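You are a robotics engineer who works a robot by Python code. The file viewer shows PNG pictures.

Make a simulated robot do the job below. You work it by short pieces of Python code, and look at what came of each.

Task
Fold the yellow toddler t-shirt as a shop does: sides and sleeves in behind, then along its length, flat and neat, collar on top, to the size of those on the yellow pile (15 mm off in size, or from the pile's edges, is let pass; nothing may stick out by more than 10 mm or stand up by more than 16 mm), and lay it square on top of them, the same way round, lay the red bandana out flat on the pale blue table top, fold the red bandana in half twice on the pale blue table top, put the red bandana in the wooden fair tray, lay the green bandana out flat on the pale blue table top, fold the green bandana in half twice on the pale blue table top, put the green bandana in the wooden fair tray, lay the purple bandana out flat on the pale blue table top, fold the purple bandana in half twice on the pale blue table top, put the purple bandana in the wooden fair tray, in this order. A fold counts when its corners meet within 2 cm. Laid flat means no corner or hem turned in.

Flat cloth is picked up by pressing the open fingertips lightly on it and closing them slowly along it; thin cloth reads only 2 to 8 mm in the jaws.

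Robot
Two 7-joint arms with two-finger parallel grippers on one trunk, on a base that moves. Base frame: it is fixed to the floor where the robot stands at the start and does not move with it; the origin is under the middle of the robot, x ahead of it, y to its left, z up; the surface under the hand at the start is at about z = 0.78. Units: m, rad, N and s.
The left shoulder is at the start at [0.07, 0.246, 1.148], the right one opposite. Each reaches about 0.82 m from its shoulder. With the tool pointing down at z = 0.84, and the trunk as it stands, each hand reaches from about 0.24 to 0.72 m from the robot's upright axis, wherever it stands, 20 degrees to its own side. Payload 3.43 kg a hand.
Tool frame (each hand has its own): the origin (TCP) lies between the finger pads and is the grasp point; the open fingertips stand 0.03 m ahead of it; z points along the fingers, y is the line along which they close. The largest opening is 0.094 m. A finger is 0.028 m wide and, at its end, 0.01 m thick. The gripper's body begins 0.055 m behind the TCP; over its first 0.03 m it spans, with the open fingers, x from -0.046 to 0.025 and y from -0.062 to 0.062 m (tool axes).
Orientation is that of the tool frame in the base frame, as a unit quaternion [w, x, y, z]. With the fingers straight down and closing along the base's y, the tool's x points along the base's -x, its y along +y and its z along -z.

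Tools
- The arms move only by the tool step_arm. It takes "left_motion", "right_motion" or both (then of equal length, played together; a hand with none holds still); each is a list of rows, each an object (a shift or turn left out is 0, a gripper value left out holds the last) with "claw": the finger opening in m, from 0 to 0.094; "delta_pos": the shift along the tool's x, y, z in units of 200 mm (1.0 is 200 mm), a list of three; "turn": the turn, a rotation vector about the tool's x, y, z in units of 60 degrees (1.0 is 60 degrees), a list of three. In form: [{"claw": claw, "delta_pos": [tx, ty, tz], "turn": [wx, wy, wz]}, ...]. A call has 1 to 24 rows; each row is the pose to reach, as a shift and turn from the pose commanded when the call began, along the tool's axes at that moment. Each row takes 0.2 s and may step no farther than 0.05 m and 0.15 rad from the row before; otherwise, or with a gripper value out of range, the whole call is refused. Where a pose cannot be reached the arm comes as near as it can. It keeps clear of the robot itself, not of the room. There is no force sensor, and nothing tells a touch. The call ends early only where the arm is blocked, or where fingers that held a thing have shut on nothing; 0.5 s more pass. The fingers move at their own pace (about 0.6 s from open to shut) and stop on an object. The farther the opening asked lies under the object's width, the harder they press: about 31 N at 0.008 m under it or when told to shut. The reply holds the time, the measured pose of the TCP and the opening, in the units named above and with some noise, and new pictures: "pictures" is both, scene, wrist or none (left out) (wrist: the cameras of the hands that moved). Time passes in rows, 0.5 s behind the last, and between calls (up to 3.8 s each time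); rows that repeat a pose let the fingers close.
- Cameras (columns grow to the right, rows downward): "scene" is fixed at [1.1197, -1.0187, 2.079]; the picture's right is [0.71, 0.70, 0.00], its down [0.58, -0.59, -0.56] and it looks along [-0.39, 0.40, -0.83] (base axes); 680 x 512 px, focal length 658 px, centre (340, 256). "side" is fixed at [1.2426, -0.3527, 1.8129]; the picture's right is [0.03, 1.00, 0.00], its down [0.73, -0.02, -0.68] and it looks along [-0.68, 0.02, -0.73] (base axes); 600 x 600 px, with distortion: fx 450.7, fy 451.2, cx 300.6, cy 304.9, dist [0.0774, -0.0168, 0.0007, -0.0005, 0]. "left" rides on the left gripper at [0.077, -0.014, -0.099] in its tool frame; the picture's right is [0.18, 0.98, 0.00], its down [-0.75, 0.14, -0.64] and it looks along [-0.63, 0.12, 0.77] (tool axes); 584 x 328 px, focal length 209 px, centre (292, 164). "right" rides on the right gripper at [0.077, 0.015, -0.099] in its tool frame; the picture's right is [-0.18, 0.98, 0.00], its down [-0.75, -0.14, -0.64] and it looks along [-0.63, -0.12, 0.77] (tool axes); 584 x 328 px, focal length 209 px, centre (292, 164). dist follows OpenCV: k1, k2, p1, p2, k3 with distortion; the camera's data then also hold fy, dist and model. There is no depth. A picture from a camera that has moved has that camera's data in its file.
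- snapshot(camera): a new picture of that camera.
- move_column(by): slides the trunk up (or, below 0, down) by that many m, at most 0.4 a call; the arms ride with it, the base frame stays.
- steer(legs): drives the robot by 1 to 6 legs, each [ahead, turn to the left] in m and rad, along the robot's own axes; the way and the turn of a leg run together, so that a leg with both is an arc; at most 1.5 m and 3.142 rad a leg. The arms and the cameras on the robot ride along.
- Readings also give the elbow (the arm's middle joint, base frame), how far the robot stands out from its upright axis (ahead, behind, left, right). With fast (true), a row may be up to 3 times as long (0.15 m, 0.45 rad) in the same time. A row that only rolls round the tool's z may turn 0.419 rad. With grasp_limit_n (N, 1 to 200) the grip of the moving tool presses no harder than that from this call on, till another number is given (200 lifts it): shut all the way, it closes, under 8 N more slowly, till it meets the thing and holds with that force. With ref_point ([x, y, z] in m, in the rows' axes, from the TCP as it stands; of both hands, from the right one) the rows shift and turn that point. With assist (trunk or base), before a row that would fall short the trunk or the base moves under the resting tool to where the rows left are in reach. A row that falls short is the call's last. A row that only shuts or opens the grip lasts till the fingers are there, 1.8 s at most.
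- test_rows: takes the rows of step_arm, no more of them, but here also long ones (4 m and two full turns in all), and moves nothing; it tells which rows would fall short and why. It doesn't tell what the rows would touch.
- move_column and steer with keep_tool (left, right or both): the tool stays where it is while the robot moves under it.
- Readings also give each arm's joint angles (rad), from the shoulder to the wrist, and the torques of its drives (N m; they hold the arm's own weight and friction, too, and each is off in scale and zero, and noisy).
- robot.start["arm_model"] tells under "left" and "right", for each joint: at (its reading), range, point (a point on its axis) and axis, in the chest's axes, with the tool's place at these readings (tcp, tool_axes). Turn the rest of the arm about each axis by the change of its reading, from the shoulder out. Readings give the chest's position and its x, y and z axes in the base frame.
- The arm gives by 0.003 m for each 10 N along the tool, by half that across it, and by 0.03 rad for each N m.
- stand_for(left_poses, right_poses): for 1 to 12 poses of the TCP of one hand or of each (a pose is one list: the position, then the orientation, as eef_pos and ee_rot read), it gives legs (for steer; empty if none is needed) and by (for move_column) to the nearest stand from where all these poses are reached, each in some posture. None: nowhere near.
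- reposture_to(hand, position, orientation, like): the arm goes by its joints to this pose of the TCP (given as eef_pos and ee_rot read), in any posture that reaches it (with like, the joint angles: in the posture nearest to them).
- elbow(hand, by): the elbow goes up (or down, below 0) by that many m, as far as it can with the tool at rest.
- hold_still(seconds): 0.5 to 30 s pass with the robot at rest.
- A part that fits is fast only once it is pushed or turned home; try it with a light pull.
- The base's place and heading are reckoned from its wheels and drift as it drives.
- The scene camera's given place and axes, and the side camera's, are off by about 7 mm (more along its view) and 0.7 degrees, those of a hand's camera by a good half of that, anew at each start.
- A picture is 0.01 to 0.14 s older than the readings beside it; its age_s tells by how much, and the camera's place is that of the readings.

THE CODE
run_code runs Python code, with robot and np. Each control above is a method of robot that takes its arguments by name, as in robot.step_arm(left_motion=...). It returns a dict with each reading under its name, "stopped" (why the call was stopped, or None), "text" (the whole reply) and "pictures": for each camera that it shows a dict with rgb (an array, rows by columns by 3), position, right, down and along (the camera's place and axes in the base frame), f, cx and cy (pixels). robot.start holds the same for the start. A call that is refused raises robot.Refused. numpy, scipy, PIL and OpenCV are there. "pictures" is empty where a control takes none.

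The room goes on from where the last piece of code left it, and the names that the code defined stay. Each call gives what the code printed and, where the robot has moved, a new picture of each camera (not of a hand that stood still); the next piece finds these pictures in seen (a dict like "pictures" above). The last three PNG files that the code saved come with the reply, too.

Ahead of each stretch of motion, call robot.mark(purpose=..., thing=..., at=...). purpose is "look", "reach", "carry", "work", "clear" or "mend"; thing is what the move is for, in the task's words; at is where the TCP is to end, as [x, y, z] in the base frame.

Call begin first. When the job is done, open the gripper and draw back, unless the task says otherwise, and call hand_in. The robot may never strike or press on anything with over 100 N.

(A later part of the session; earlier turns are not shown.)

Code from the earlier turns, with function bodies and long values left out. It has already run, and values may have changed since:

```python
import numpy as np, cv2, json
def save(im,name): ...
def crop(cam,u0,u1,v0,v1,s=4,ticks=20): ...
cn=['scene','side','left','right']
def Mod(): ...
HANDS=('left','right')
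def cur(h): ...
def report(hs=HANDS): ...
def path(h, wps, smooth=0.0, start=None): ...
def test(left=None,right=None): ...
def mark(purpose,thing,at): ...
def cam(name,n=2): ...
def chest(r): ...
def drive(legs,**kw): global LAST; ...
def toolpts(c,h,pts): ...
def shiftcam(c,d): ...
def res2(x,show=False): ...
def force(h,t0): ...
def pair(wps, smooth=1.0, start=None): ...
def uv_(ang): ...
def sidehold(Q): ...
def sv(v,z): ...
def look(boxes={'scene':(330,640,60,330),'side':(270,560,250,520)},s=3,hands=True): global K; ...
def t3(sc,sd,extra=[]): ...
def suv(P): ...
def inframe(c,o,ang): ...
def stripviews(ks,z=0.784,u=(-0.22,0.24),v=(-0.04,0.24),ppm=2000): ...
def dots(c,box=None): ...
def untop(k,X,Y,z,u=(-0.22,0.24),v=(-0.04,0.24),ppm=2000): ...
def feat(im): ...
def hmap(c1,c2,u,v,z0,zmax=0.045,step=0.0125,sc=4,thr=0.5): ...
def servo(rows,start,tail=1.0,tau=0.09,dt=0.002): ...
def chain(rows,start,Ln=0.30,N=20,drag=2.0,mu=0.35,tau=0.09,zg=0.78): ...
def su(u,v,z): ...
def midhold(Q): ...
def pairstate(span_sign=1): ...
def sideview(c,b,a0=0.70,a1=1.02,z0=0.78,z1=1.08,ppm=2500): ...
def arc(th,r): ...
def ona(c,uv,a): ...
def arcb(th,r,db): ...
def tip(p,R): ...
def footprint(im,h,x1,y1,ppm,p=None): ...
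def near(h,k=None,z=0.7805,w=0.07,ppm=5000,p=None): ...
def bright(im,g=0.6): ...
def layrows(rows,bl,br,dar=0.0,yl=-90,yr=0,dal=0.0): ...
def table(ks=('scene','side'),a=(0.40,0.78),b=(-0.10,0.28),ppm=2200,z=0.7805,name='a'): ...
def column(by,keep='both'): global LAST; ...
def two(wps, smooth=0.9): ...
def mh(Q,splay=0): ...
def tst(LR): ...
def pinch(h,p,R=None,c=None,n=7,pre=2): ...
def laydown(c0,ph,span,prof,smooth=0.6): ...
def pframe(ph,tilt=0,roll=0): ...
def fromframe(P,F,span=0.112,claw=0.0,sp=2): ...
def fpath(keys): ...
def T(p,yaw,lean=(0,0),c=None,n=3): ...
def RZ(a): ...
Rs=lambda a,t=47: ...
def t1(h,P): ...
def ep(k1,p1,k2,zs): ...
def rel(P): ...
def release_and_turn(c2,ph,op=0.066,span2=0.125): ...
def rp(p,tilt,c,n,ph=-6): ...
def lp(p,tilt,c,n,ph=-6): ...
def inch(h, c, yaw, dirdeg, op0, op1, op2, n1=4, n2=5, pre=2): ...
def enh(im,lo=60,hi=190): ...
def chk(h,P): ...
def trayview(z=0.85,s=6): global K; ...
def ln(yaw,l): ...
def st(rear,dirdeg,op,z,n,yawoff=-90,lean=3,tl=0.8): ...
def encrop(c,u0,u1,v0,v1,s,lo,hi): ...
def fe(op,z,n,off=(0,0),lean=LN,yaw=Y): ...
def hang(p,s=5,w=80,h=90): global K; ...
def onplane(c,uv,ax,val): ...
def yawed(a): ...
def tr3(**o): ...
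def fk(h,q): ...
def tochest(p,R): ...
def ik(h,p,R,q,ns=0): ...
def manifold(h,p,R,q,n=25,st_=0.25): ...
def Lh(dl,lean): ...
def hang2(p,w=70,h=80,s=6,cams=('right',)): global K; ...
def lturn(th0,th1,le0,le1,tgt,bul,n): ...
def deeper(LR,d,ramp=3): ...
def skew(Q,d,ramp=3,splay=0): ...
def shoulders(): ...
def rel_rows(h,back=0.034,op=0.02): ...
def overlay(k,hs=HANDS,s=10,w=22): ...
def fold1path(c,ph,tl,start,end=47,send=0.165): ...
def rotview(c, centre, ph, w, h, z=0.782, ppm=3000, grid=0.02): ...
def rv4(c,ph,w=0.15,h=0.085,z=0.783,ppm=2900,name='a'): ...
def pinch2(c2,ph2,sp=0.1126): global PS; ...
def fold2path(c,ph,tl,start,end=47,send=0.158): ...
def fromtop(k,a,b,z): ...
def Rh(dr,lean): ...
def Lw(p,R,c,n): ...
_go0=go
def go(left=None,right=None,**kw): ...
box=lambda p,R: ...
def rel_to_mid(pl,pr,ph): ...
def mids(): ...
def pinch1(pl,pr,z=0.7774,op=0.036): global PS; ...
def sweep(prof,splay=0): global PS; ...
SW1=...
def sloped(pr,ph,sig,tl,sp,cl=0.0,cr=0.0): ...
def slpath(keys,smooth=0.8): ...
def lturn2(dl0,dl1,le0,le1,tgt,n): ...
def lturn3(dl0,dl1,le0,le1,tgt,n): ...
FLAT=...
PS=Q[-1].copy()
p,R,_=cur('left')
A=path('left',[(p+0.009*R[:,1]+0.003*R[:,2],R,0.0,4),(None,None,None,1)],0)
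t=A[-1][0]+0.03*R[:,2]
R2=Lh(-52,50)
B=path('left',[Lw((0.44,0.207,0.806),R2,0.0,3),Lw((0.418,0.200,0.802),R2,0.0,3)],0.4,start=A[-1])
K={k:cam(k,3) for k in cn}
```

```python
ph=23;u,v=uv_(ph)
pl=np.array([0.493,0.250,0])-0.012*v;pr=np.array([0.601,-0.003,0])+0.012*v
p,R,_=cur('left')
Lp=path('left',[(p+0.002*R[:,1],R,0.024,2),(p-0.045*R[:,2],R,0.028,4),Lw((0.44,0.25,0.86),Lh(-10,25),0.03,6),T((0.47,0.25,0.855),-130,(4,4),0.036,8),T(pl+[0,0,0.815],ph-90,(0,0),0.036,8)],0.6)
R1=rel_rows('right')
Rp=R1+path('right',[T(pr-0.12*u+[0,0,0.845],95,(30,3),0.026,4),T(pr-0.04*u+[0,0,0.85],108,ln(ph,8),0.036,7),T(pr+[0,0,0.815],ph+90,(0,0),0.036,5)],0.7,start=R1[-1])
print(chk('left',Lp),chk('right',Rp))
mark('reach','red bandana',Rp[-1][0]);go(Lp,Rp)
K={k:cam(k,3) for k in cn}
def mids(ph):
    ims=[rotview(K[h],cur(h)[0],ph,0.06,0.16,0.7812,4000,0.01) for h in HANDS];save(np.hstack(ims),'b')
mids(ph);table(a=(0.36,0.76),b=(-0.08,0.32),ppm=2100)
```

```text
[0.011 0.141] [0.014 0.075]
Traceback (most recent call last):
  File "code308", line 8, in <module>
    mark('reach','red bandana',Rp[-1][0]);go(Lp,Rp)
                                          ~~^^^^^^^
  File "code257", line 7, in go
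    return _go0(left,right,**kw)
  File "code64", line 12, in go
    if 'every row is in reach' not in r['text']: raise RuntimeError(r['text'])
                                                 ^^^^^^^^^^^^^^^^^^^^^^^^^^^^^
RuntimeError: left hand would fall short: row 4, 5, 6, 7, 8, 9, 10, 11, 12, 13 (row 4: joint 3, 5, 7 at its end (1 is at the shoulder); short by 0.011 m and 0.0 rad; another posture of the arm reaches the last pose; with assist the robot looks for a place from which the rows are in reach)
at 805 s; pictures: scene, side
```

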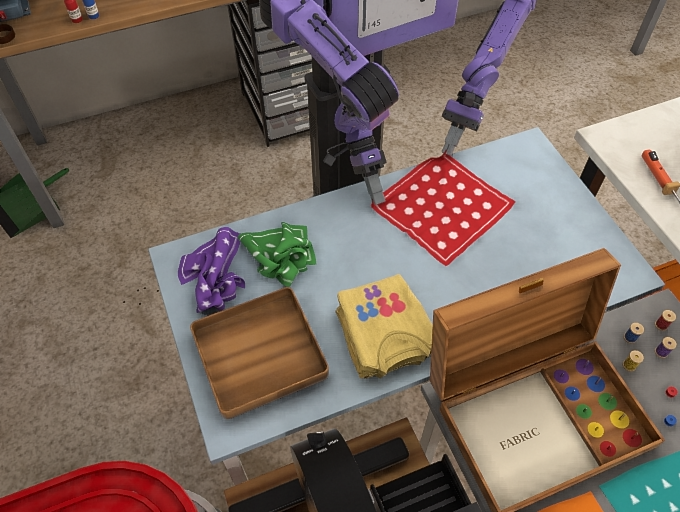

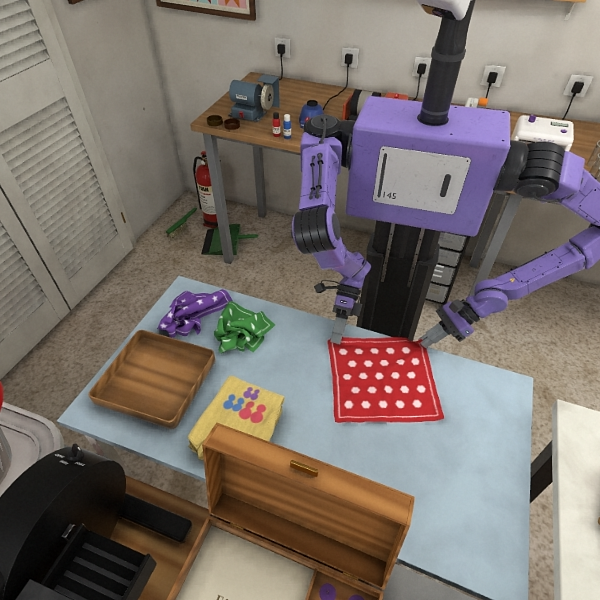

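```python
import linecache, inspect
def src(f):
    try:
        c=f.__code__
        L=linecache.getlines(c.co_filename)
        i=c.co_firstlineno-1
        out=[L[i]]
        for l in L[i+1:]:
            if l.strip() and not l.startswith((' ','\t')): break
            out.append(l)
        return ''.join(out).rstrip()+'\n'
    except Exception as e:
        return f'?? {f} {e}\n'
for n in ['ori','tip','Lh','Rh','T','Lw','ln','cur','meas','sync','report','path','pinch','go','_go','chk','t1','tst','box','mark','pair','mh','laydown','skew','rel_rows','rel_to_mid','pinch1','fold1path','sweep','release_and_turn','pinch2','fold2path','sloped','slpath','uv_','st']:
    print(src(globals()[n]))
print('FLAT',FLAT); print('SW1',SW1); print('PS',PS)
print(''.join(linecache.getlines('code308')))
```

```text
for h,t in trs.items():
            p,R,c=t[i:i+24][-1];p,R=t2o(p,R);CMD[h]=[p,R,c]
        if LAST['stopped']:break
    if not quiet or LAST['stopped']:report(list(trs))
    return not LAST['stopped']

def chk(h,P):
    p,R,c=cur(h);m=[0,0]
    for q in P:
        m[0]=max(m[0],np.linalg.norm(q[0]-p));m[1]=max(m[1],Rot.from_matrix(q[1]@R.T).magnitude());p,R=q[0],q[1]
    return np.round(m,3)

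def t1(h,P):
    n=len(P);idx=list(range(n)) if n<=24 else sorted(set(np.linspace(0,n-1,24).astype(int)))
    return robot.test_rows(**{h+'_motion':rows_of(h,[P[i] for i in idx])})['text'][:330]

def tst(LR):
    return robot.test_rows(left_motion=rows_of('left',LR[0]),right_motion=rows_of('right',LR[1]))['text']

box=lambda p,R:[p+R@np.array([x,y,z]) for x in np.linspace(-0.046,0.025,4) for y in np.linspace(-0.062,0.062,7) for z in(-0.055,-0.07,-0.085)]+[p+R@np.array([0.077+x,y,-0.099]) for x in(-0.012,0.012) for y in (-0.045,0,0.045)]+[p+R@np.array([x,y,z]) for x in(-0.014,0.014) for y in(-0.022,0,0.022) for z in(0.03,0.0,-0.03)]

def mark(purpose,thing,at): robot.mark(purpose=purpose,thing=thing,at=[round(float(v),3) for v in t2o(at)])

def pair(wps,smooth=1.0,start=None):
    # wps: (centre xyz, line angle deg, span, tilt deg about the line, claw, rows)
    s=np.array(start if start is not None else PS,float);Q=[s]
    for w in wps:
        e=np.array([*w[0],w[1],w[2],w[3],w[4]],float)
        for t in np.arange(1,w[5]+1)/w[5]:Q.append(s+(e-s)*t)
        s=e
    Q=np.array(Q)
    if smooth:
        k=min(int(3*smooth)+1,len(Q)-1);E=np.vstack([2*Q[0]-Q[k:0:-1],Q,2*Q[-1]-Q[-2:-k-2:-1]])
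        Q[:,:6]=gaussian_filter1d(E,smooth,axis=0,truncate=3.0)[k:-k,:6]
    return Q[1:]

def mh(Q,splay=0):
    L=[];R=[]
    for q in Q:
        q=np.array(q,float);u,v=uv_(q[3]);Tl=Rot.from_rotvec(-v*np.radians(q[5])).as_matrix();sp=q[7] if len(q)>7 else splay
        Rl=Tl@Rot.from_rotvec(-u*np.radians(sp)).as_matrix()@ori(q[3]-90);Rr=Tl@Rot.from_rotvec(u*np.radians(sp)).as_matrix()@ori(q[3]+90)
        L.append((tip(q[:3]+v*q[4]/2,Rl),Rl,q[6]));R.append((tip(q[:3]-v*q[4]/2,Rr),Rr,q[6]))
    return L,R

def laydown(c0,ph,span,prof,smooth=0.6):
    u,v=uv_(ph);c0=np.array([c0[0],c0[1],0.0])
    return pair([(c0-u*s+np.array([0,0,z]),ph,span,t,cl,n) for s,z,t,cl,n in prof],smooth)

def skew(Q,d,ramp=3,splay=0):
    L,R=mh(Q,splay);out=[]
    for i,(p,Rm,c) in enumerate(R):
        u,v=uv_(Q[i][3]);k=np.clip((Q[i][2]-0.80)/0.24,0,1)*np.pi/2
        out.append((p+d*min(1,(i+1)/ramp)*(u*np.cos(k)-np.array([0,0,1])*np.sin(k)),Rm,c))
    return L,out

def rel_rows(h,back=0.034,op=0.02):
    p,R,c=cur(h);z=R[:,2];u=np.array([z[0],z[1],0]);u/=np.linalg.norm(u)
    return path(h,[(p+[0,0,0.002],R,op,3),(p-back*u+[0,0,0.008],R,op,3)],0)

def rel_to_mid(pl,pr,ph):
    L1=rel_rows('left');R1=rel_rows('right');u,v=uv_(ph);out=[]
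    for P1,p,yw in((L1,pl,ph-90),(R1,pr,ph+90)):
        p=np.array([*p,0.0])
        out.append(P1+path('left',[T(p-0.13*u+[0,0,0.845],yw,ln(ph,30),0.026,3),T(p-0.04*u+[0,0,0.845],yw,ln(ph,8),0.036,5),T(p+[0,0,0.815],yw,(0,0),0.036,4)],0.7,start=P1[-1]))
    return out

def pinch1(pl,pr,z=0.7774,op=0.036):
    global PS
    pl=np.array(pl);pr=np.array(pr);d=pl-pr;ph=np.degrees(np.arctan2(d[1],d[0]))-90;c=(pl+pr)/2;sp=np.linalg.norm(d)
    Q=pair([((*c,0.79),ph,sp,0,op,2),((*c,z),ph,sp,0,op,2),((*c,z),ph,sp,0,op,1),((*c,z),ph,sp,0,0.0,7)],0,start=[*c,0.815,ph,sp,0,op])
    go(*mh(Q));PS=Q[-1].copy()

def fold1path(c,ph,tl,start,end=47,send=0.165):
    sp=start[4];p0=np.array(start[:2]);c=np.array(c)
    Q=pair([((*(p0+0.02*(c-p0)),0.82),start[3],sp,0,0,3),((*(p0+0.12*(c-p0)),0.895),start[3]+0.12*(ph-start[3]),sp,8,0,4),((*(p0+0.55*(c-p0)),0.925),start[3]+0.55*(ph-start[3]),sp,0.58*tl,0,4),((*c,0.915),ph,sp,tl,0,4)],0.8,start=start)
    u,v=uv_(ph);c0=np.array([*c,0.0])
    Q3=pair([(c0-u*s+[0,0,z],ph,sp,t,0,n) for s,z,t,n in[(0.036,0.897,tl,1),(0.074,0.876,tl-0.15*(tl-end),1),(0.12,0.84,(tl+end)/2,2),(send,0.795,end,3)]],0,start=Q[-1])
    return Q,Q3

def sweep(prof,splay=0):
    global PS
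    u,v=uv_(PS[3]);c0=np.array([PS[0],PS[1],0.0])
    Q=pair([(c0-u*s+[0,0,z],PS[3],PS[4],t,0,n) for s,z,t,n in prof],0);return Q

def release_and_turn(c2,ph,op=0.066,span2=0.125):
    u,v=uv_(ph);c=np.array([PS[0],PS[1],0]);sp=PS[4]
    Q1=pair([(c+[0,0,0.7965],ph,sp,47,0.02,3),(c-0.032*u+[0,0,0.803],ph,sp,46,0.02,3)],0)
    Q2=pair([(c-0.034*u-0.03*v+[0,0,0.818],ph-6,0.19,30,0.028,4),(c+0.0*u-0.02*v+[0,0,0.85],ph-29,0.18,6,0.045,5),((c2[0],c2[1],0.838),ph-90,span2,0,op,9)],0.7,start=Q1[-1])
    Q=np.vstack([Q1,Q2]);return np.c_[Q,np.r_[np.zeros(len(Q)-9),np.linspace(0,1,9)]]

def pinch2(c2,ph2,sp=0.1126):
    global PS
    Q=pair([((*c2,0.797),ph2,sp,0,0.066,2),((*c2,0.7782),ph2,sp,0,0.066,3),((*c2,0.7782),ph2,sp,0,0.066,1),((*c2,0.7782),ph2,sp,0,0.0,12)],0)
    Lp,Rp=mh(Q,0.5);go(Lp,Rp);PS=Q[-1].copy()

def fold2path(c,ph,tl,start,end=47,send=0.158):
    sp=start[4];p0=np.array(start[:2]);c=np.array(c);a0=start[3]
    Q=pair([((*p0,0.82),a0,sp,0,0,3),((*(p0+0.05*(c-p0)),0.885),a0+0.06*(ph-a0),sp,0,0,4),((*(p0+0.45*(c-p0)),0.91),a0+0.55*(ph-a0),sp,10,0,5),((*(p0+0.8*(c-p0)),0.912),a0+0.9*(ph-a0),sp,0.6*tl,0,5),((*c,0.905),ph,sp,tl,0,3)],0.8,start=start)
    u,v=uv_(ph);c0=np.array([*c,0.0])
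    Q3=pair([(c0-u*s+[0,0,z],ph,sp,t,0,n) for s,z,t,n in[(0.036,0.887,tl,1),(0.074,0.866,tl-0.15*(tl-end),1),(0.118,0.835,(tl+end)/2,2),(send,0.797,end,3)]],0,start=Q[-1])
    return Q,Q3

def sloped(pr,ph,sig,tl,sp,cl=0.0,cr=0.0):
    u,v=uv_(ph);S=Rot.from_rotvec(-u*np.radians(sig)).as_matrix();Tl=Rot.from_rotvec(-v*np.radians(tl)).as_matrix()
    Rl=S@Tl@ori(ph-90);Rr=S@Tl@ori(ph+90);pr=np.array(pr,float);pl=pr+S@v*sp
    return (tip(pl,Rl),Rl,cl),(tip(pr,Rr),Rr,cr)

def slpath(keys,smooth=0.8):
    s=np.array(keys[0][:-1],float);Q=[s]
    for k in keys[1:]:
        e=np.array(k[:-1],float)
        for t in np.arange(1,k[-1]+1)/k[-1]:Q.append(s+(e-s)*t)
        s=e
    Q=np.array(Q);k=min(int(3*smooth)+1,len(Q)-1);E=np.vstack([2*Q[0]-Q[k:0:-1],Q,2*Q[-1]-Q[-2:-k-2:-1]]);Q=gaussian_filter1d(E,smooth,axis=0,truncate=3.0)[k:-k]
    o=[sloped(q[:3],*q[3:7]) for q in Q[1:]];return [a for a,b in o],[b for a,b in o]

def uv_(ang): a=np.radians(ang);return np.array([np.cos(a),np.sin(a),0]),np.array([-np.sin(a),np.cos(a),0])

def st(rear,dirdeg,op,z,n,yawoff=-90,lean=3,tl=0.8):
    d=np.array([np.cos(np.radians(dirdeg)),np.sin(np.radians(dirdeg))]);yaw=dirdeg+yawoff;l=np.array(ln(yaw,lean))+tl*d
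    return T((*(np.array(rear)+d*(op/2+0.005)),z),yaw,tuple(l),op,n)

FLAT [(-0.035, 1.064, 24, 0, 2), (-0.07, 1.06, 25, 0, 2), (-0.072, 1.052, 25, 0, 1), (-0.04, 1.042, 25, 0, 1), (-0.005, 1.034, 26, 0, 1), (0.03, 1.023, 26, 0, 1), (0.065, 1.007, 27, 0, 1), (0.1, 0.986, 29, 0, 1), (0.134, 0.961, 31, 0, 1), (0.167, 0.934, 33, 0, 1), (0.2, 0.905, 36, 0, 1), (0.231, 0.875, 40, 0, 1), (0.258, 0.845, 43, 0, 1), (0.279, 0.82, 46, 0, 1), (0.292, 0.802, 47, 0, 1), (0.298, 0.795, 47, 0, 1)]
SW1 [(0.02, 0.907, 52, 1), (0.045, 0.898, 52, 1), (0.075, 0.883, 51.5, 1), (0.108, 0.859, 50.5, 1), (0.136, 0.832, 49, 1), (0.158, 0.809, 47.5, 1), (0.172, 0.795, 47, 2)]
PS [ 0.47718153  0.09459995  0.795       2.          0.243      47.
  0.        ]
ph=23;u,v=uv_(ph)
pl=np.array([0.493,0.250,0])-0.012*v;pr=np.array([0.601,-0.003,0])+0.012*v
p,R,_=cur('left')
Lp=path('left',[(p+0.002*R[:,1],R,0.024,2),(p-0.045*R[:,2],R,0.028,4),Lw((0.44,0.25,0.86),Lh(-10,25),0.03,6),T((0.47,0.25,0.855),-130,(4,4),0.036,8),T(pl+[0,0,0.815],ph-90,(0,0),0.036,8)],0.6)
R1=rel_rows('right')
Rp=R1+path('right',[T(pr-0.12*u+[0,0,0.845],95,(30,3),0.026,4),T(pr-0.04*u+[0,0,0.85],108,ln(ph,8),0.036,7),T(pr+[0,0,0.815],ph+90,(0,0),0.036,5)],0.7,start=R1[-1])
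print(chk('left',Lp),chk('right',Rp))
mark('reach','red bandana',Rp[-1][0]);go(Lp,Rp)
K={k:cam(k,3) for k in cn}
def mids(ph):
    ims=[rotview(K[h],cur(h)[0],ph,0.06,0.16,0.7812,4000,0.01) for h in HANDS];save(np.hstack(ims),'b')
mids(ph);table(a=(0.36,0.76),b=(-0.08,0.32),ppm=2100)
at 805 s; pictures: none, as the robot has not moved
```

```python
for n in ['ori','tip','Lh','Rh','T','Lw','ln','cur','meas','sync','report','path','pinch','go','_go','rows_of','t2o']:
    print(src(globals()[n]))
```

```text
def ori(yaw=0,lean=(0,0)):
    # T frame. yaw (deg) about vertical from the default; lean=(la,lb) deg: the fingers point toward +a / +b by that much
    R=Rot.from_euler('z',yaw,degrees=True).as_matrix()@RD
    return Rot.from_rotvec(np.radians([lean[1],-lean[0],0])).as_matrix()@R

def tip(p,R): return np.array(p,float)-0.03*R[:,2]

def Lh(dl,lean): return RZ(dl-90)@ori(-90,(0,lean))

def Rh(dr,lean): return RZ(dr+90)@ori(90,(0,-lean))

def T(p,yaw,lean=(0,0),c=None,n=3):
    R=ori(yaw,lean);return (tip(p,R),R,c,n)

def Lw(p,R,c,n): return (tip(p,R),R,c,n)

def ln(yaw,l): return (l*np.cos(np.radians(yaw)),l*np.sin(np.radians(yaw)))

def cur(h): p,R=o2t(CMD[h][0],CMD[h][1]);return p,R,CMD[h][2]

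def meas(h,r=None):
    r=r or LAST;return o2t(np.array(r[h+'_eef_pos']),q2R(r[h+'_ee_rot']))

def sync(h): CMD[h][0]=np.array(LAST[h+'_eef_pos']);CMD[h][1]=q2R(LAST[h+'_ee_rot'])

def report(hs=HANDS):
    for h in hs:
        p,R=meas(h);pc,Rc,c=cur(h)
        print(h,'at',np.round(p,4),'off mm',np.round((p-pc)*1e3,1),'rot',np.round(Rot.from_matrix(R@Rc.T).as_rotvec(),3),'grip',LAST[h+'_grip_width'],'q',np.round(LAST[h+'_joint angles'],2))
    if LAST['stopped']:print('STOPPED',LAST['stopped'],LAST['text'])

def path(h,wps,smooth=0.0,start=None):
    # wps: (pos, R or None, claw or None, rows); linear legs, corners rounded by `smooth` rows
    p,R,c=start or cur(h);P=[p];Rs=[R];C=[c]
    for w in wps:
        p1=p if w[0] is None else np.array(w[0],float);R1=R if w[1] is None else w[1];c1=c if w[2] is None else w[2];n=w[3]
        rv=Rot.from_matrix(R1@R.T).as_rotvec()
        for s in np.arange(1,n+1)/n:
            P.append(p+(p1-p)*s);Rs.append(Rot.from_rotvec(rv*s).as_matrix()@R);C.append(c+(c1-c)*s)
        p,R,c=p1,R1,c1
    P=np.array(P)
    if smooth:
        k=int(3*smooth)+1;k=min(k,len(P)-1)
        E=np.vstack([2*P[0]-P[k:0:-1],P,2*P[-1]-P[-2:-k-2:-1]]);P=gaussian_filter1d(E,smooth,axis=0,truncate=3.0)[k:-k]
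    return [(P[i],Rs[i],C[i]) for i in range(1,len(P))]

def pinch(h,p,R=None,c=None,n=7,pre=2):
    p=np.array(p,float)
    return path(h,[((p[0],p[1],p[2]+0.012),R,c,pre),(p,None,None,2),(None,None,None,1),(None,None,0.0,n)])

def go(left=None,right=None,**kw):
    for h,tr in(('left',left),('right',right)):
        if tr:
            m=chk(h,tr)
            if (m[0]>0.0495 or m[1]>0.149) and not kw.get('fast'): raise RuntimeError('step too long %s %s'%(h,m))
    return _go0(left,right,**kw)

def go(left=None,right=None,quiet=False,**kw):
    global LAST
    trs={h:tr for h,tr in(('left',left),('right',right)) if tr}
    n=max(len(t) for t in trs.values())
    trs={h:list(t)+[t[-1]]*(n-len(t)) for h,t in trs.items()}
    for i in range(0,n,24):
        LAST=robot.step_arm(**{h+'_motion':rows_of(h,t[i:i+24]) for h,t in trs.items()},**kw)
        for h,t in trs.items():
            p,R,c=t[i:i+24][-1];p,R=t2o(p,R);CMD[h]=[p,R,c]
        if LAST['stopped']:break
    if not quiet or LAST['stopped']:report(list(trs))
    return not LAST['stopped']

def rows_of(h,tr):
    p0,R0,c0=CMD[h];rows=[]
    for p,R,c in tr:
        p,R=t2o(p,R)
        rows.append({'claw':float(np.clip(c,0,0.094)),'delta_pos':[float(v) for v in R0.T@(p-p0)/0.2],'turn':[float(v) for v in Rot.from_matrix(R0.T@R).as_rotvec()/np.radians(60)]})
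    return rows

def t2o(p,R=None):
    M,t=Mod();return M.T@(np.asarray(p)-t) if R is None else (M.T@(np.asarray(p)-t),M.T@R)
at 805 s; pictures: none, as the robot has not moved
```

```python
for n in ['cam','table','topview','rotview','rv4','near','trayview','hang2','tr3','crop','bright','proj','onz','tri','save']:
    print(src(globals()[n]))
K={k:cam(k,3) for k in cn}
table(a=(0.36,1.0),b=(-0.62,0.5),ppm=900)
```

```text
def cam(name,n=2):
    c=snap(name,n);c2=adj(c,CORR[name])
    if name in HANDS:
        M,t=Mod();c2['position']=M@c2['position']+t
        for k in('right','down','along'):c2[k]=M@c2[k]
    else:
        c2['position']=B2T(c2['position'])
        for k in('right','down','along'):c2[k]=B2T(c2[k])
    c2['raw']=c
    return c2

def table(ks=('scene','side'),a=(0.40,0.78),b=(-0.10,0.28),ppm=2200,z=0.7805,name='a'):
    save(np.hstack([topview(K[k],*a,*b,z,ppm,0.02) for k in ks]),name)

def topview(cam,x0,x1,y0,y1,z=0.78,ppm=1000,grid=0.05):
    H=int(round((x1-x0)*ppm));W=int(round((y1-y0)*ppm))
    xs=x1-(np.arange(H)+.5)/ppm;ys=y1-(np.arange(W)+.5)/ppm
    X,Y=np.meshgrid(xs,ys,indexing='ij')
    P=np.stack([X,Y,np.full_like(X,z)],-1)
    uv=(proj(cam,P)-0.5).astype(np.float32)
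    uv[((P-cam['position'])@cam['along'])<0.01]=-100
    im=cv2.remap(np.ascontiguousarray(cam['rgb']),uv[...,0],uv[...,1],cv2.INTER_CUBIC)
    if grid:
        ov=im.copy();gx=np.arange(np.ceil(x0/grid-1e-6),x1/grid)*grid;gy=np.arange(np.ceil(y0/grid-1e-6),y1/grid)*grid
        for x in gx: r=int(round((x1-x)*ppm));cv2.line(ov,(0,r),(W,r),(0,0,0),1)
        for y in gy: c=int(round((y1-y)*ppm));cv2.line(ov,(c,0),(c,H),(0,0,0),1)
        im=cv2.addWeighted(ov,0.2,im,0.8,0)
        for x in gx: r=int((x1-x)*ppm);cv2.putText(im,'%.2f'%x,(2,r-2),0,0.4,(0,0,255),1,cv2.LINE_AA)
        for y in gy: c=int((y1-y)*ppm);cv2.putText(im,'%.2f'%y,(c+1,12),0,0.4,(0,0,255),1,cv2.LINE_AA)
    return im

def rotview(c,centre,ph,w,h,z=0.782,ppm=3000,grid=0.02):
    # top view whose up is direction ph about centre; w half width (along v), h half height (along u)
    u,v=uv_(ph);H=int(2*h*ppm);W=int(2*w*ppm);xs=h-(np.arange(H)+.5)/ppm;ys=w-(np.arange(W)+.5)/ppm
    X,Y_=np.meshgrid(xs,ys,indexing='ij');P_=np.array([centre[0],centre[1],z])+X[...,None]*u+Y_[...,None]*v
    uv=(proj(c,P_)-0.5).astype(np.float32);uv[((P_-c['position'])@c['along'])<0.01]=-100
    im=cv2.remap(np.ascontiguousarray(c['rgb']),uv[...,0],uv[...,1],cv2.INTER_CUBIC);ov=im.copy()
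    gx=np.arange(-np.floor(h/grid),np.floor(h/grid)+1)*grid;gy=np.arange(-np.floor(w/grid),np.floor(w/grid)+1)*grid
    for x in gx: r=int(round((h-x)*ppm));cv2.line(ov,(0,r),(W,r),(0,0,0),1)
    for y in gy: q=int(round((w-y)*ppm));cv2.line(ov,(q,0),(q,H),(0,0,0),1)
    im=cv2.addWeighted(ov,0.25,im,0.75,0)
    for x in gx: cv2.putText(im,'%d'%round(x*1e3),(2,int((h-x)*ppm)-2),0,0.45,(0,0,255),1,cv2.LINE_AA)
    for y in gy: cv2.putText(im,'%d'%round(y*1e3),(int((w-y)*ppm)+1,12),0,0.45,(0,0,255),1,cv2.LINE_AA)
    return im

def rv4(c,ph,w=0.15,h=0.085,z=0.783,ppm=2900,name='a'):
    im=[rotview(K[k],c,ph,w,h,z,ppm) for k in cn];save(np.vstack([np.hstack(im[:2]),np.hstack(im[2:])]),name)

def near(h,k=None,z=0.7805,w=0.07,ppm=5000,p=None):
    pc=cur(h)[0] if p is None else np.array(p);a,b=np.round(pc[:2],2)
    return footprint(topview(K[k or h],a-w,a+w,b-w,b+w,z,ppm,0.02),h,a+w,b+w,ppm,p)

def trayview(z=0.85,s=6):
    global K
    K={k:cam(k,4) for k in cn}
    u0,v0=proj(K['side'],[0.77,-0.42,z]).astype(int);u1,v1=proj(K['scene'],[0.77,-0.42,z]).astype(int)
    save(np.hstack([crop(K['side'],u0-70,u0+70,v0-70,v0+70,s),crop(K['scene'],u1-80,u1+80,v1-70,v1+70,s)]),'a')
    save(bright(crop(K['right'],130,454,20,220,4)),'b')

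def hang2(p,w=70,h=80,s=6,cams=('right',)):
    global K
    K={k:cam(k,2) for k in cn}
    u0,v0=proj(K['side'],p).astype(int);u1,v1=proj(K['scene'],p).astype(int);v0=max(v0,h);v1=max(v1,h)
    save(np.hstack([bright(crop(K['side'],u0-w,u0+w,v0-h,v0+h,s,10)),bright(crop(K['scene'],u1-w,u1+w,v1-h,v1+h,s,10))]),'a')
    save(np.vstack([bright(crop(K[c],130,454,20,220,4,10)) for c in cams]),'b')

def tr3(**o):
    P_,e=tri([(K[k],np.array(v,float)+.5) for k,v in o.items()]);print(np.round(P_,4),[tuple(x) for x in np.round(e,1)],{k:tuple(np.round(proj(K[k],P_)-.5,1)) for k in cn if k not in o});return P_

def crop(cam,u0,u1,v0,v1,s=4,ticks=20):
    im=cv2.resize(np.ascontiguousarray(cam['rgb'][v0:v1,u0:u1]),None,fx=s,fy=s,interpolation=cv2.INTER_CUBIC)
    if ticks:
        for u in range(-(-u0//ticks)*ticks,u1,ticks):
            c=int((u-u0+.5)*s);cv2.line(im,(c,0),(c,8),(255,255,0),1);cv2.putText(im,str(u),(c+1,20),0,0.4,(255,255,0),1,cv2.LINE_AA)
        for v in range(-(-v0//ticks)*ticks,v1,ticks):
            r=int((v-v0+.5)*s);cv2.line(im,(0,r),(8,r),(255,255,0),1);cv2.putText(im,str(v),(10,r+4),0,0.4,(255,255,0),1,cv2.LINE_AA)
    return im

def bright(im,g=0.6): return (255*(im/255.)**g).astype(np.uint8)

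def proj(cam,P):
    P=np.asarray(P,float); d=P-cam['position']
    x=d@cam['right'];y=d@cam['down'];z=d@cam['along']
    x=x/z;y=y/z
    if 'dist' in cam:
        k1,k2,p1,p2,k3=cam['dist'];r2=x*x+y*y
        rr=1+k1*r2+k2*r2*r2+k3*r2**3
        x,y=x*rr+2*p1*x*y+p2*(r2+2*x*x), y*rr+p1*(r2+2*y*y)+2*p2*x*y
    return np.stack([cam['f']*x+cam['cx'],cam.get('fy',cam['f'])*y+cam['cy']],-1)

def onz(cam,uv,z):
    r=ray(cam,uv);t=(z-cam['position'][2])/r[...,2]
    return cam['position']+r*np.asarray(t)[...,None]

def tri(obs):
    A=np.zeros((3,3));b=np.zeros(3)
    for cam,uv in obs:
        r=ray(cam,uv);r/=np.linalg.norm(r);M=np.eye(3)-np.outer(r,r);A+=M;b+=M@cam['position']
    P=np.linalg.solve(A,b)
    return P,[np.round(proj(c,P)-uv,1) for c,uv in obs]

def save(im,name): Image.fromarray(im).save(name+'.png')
at 805 s; pictures: none, as the robot has not moved
```

```python
table(a=(0.36,1.0),b=(-0.62,0.5),ppm=900,name='a')
save(np.hstack([K['scene']['rgb'][:512],cv2.resize(K['side']['rgb'],(512,512))]),'b')
save(np.hstack([K['left']['rgb'],K['right']['rgb']]),'c')
print(src(_go0)); print(src(Mod))
report()
```

```text
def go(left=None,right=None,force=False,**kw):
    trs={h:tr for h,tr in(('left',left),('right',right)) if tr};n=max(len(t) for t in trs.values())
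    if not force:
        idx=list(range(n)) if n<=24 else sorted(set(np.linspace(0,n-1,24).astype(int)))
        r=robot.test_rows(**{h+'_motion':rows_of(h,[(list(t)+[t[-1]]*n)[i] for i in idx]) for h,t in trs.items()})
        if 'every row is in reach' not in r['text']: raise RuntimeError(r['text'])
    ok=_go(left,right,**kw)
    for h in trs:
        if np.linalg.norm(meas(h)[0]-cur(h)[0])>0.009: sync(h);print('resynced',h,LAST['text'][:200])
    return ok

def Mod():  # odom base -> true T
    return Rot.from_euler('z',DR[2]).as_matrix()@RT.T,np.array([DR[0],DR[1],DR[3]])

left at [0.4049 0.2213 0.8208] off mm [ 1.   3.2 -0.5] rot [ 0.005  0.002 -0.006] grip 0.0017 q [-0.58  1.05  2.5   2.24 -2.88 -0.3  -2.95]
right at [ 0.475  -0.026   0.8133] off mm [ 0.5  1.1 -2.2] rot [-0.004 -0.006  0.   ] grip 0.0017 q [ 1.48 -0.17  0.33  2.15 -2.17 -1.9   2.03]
at 805 s; pictures: b.png, c.png
```

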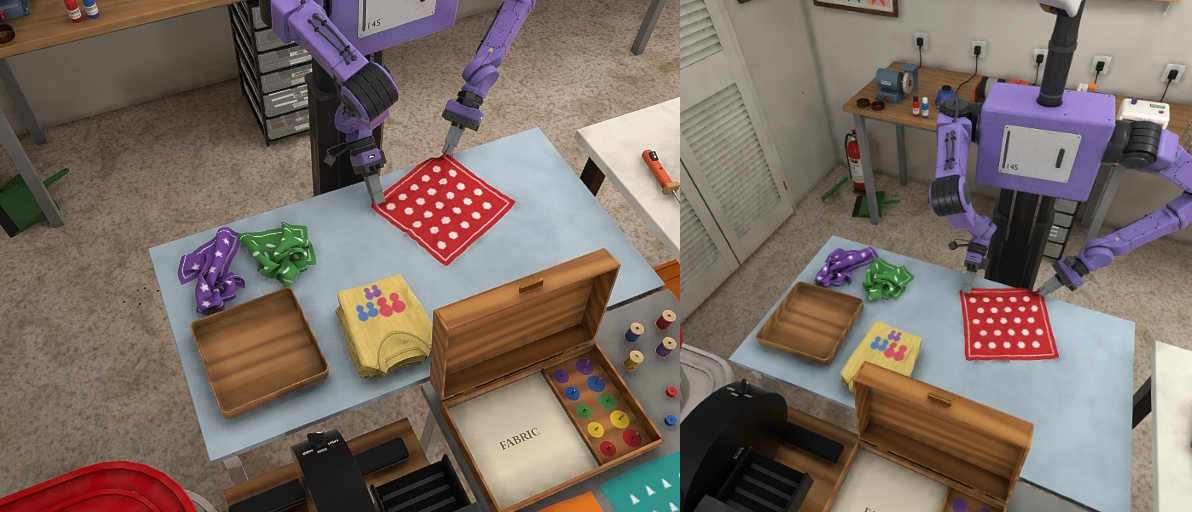

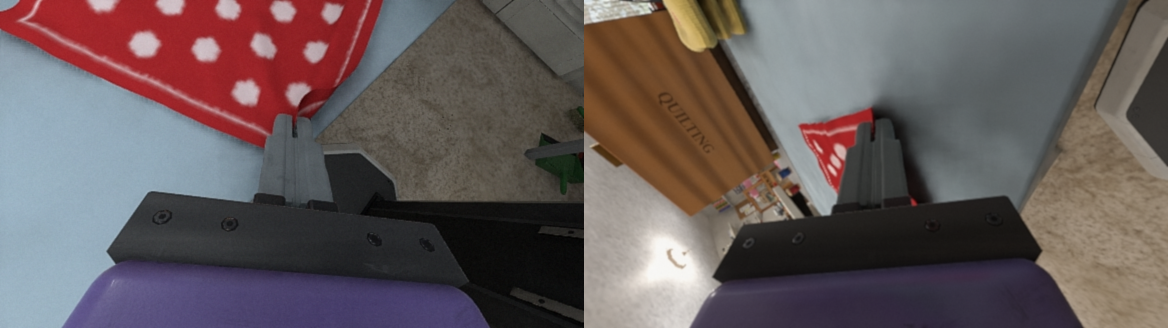

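```python
ph=23;u,v=uv_(ph)
pl=np.array([0.493,0.250,0])-0.012*v;pr=np.array([0.601,-0.003,0])+0.012*v
p,R,_=cur('left');print(p,np.round(R,2))
def cand(k):
    tp=p+0.03*R[:,2]
    if k==0: W=[(p+0.002*R[:,1],R,0.024,2),Lw(tp-0.02*R[:,2]+[0,0,0.006],Lh(-52,40),0.028,3),Lw(tp-0.04*R[:,2]+[0,0,0.025],Lh(-45,28),0.028,4),T((0.44,0.25,0.865),-135,(8,-6),0.036,6),T((0.47,0.245,0.85),-100,(3,0),0.036,6),T(pl+[0,0,0.815],ph-90,(0,0),0.036,7)]
    return path('left',W,0.6)
Lp=cand(0);print(chk('left',Lp),len(Lp));print(t1('left',Lp))
print(t1('left',Lp[:9]))
table(a=(0.36,0.76),b=(-0.08,0.32),ppm=1500)
```

```text
[0.40385128 0.21810954 0.82128363] [[ 0.4  -0.79  0.47]
 [-0.51 -0.62 -0.6 ]
 [ 0.77  0.   -0.64]]
[0.009 0.265] 28
left hand would fall short: row 7, 8, 9, 10, 11, 12, 13 (row 7: joint 4 at its end (1 is at the shoulder); short by 0.004 m and 0.017 rad; another posture of the arm reaches the last pose; with assist the robot looks for a place from which the rows are in reach)
left hand would fall short: row 8, 9 (row 8: joint 4 at its end (1 is at the shoulder); short by 0.004 m and 0.017 rad; the last pose is in reach with the trunk moved by -0.45 m; with assist the robot looks for a place from which the rows are in reach)
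at 805 s; pictures: scene, side, a.png
```

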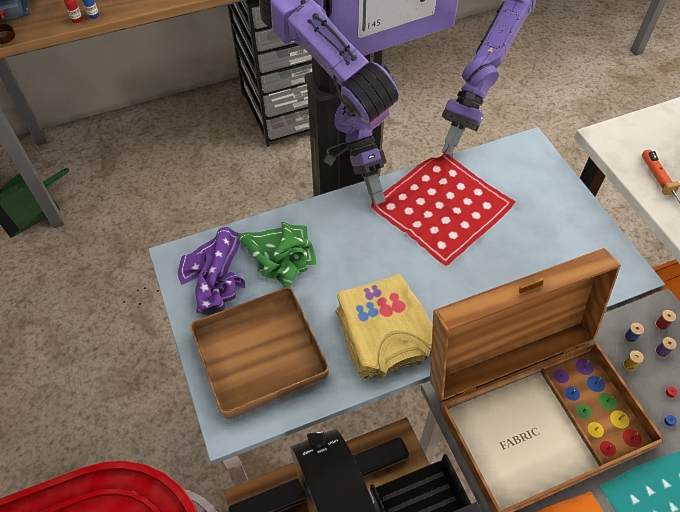

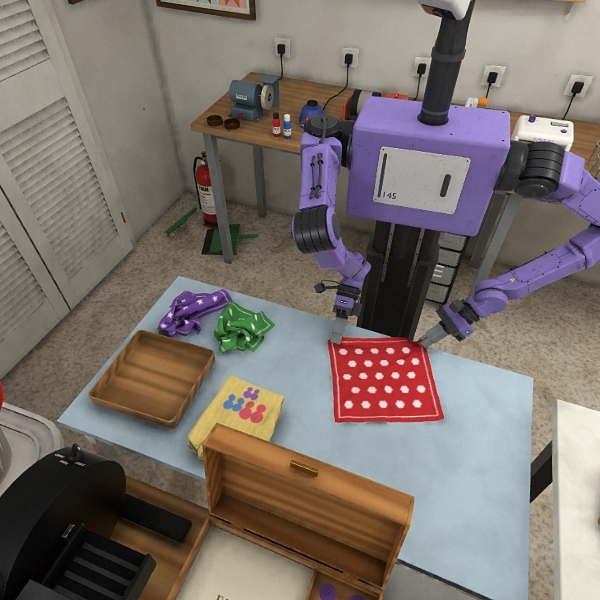

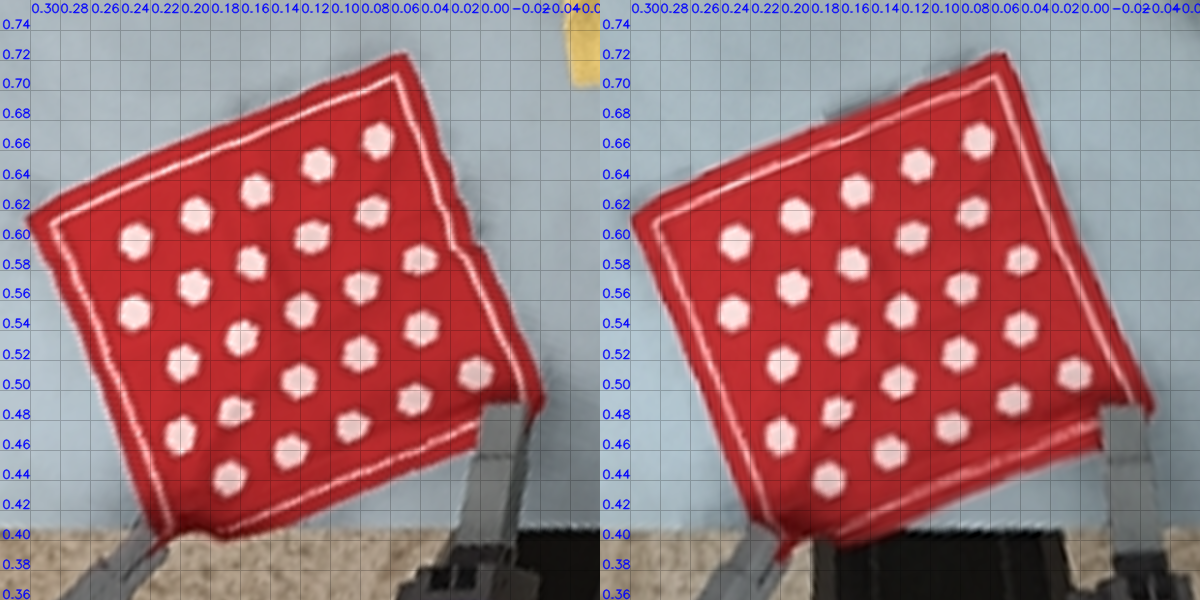

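```python
p,R,_=cur('left');tp=p+0.03*R[:,2]
def cand(t1_,l1,t2_,l2,t3_,y3):
    W=[(p+0.002*R[:,1],R,0.024,2),Lw(tp+t1_,Lh(*l1),0.028,3),Lw(tp+t2_,Lh(*l2),0.028,4),T(t3_,y3,(0,0),0.036,9),T(pl+[0,0,0.815],ph-90,(0,0),0.036,9)]
    return path('left',W,0.6)
C=[((-0.008,0.012,0.012),(-52,44),(0.01,0.03,0.04),(-45,30),(0.48,0.25,0.85),-150),
((-0.005,0.014,0.010),(-54,42),(0.015,0.035,0.035),(-48,28),(0.49,0.25,0.84),-150),
((0.0,0.016,0.010),(-54,42),(0.025,0.04,0.035),(-40,26),(0.50,0.25,0.84),-145),
((0.0,0.016,0.012),(-52,42),(0.03,0.04,0.04),(-35,26),(0.51,0.25,0.845),-140)]
for c in C:
    Lp=cand(*c);print(chk('left',Lp),t1('left',Lp))
```

```text
[0.01  0.161] every row is in reach
[0.01  0.161] every row is in reach
[0.011 0.153] every row is in reach
[0.012 0.153] every row is in reach
at 805 s; pictures: scene, side
```

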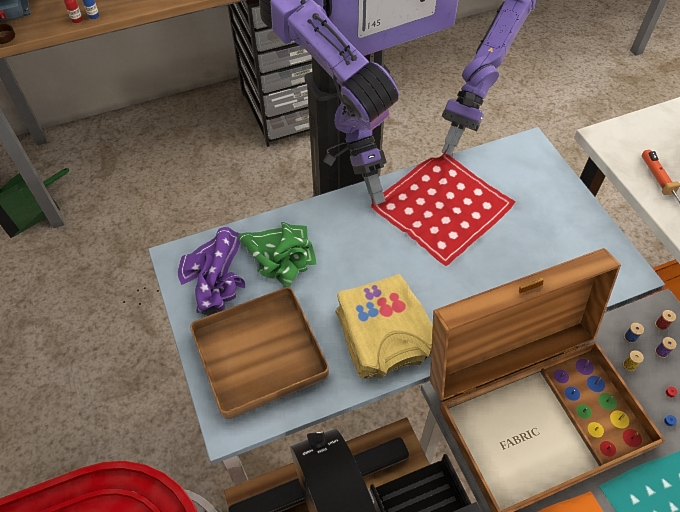

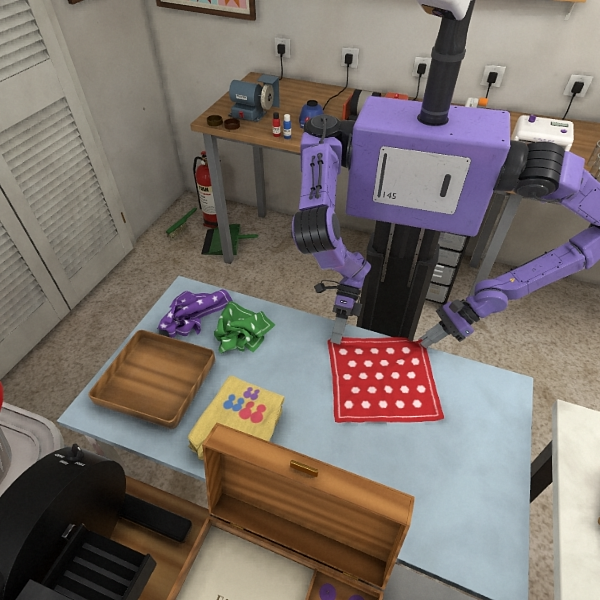

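```python
def cand(t1_,l1,t2_,l2,t3_,y3):
    W=[(p+0.002*R[:,1],R,0.026,3),Lw(tp+t1_,Lh(*l1),0.03,3),Lw(tp+t2_,Lh(*l2),0.03,4),T(t3_,y3,(0,0),0.036,10),T(pl+[0,0,0.815],ph-90,(0,0),0.036,11)]
    return path('left',W,0.6)
for c in [((-0.012,0.018,0.016),(-54,44),(0.002,0.036,0.042),(-47,32),(0.48,0.25,0.85),-150),((-0.01,0.015,0.014),(-53,44),(0.006,0.033,0.04),(-46,31),(0.48,0.25,0.85),-150),C[0]]:
    Lp=cand(*c);t=t1('left',Lp);print(chk('left',Lp),t)
    if 'every row' in t:break
R1=rel_rows('right')
Rp=R1+path('right',[T(pr-0.12*u+[0,0,0.845],95,(30,3),0.026,5),T(pr-0.04*u+[0,0,0.85],108,ln(ph,8),0.036,10),T(pr+[0,0,0.815],ph+90,(0,0),0.036,8)],0.7,start=R1[-1])
mark('reach','red bandana',Rp[-1][0]);go(Lp,Rp)
K={k:cam(k,3) for k in cn}
def mids(ph):
    ims=[rotview(K[h],cur(h)[0],ph,0.06,0.16,0.7812,3200,0.01) for h in HANDS];save(np.hstack(ims),'b')
mids(ph);table(a=(0.34,0.76),b=(-0.08,0.34),ppm=1800)
```

```text
[0.009 0.144] every row is in reach
left at [0.4994 0.2415 0.845 ] off mm [ 1.7  2.6 -0. ] rot [ 0.003  0.003 -0.007] grip 0.0365 q [ 0.32  0.73  2.15  2.09 -1.83 -1.98  0.46]
right at [0.5976 0.0097 0.8428] off mm [ 1.3  1.6 -2.2] rot [-0.004 -0.005  0.004] grip 0.0354 q [ 1.88  0.08  0.48  1.78 -1.18 -0.58 -0.38]
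at 814 s; pictures: scene, right, left, side, b.png, a.png
```

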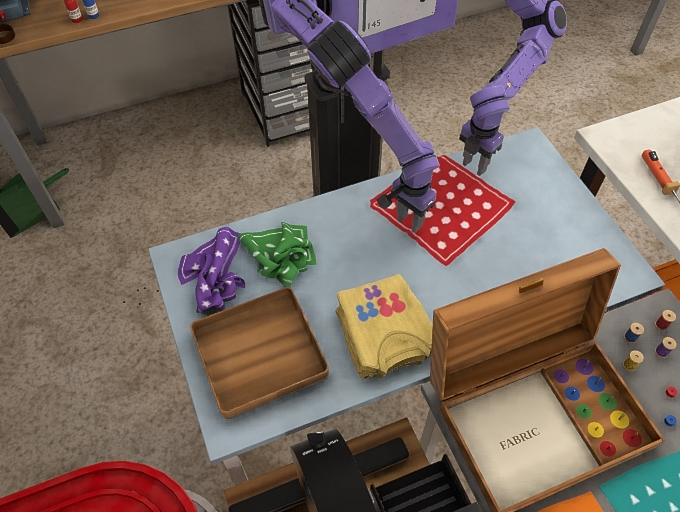

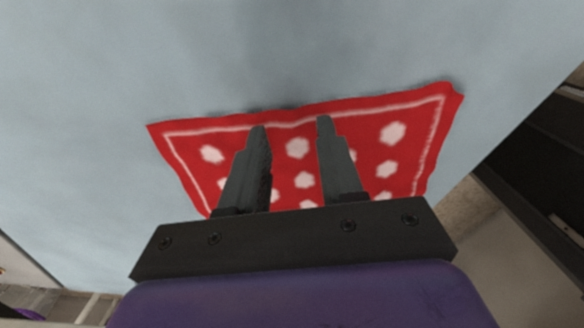

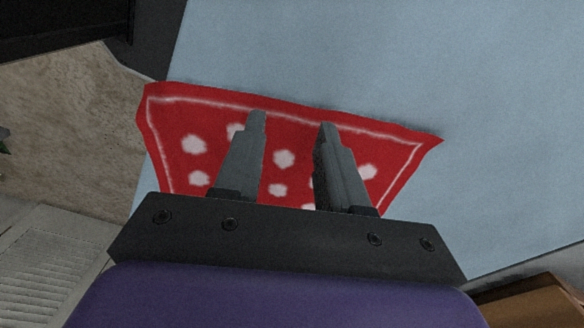

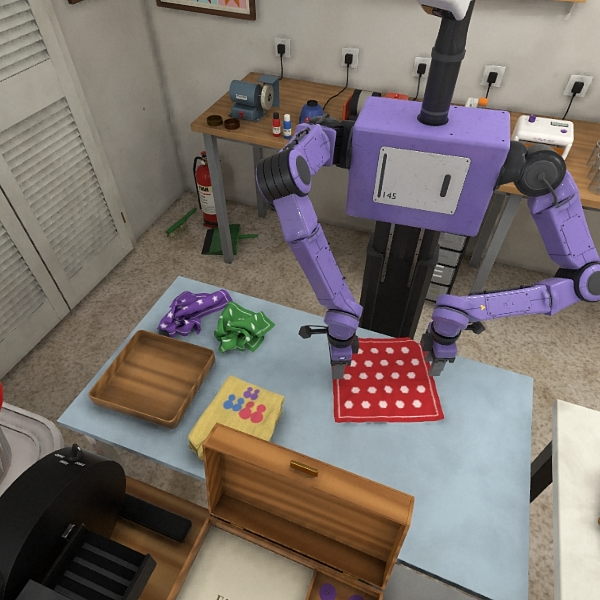

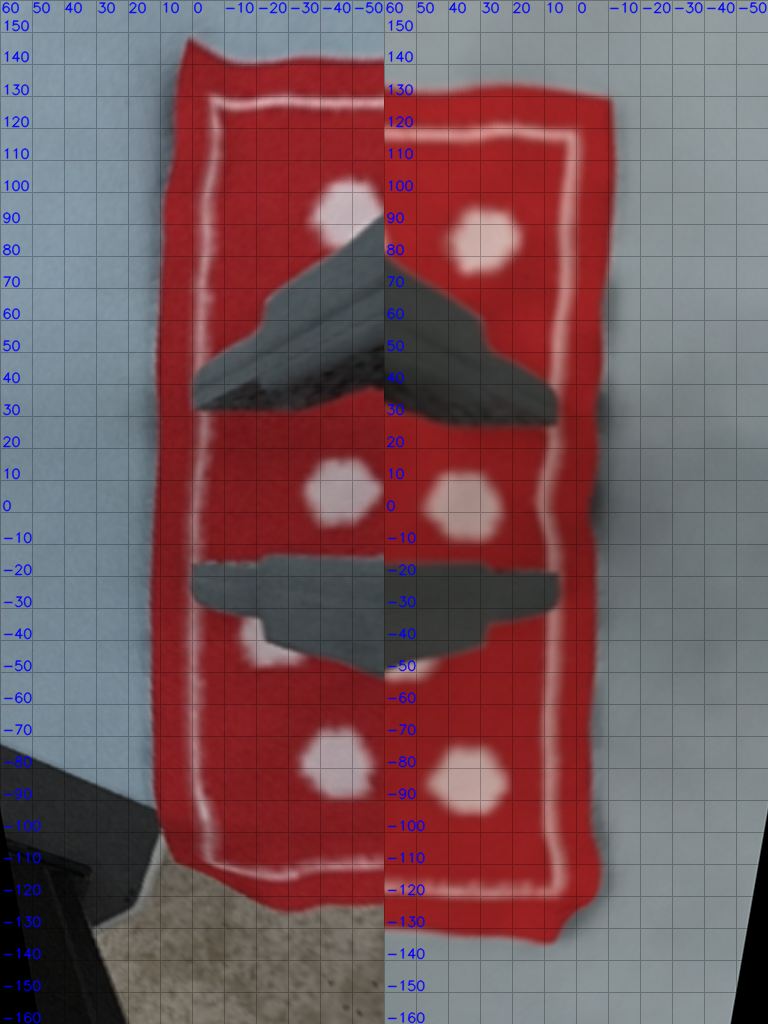

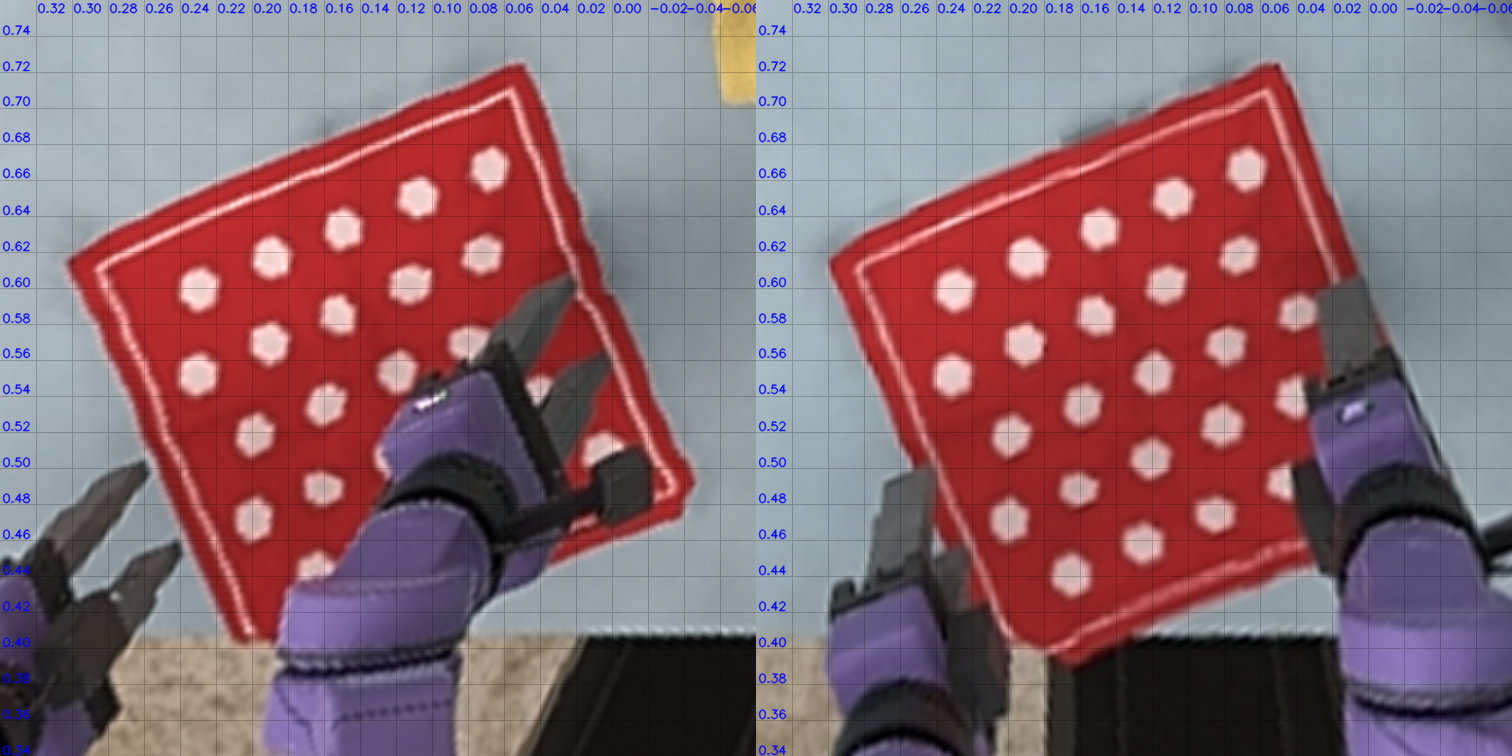

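```python
pl2=(pl+0.0045*u-0.001*v)[:2];pr2=(pr-0.001*u+0.005*v)[:2]
mark('reach','red bandana',[*pr2,0.8074]);pinch1(pl2,pr2)
print(PS)
Qa,_=fold1path((0.76,0.19),18,52,PS)
mark('work','red bandana',mh(Qa)[1][-1][0])
go(*mh(Qa[:6]));PS=Qa[5].copy()
K={k:cam(k,2) for k in cn}
save(np.hstack([bright(crop(K[h],150,434,20,220,3,20)) for h in HANDS]),'b')
```

```text
left at [0.5025 0.2416 0.8112] off mm [0.3 1.8 3.8] rot [-0.003 -0.001 -0.009] grip 0.002 q [ 0.3   0.71  2.12  1.99 -1.94 -1.85  0.34]
right at [0.5936 0.0133 0.8098] off mm [0.2 1.1 2.4] rot [-0.005 -0.002  0.005] grip 0.0058 q [ 1.79  0.03  0.45  1.7  -1.21 -0.53 -0.35]
[ 0.54782942  0.12602479  0.7774     21.84518952  0.24513648  0.
  0.        ]
left at [0.5222 0.2468 0.9054] off mm [ 1.7  1.7 -0.4] rot [0.007 0.006 0.   ] grip 0.002 q [ 0.42  0.75  2.18  2.2  -1.72 -2.15  0.58]
right at [0.611  0.0186 0.9038] off mm [ 0.6  1.6 -2. ] rot [-0.005 -0.002  0.001] grip 0.0017 q [ 2.09  0.07  0.48  1.92 -1.21 -0.52 -0.28]
at 824 s; pictures: scene, right, left, side, b.png
```

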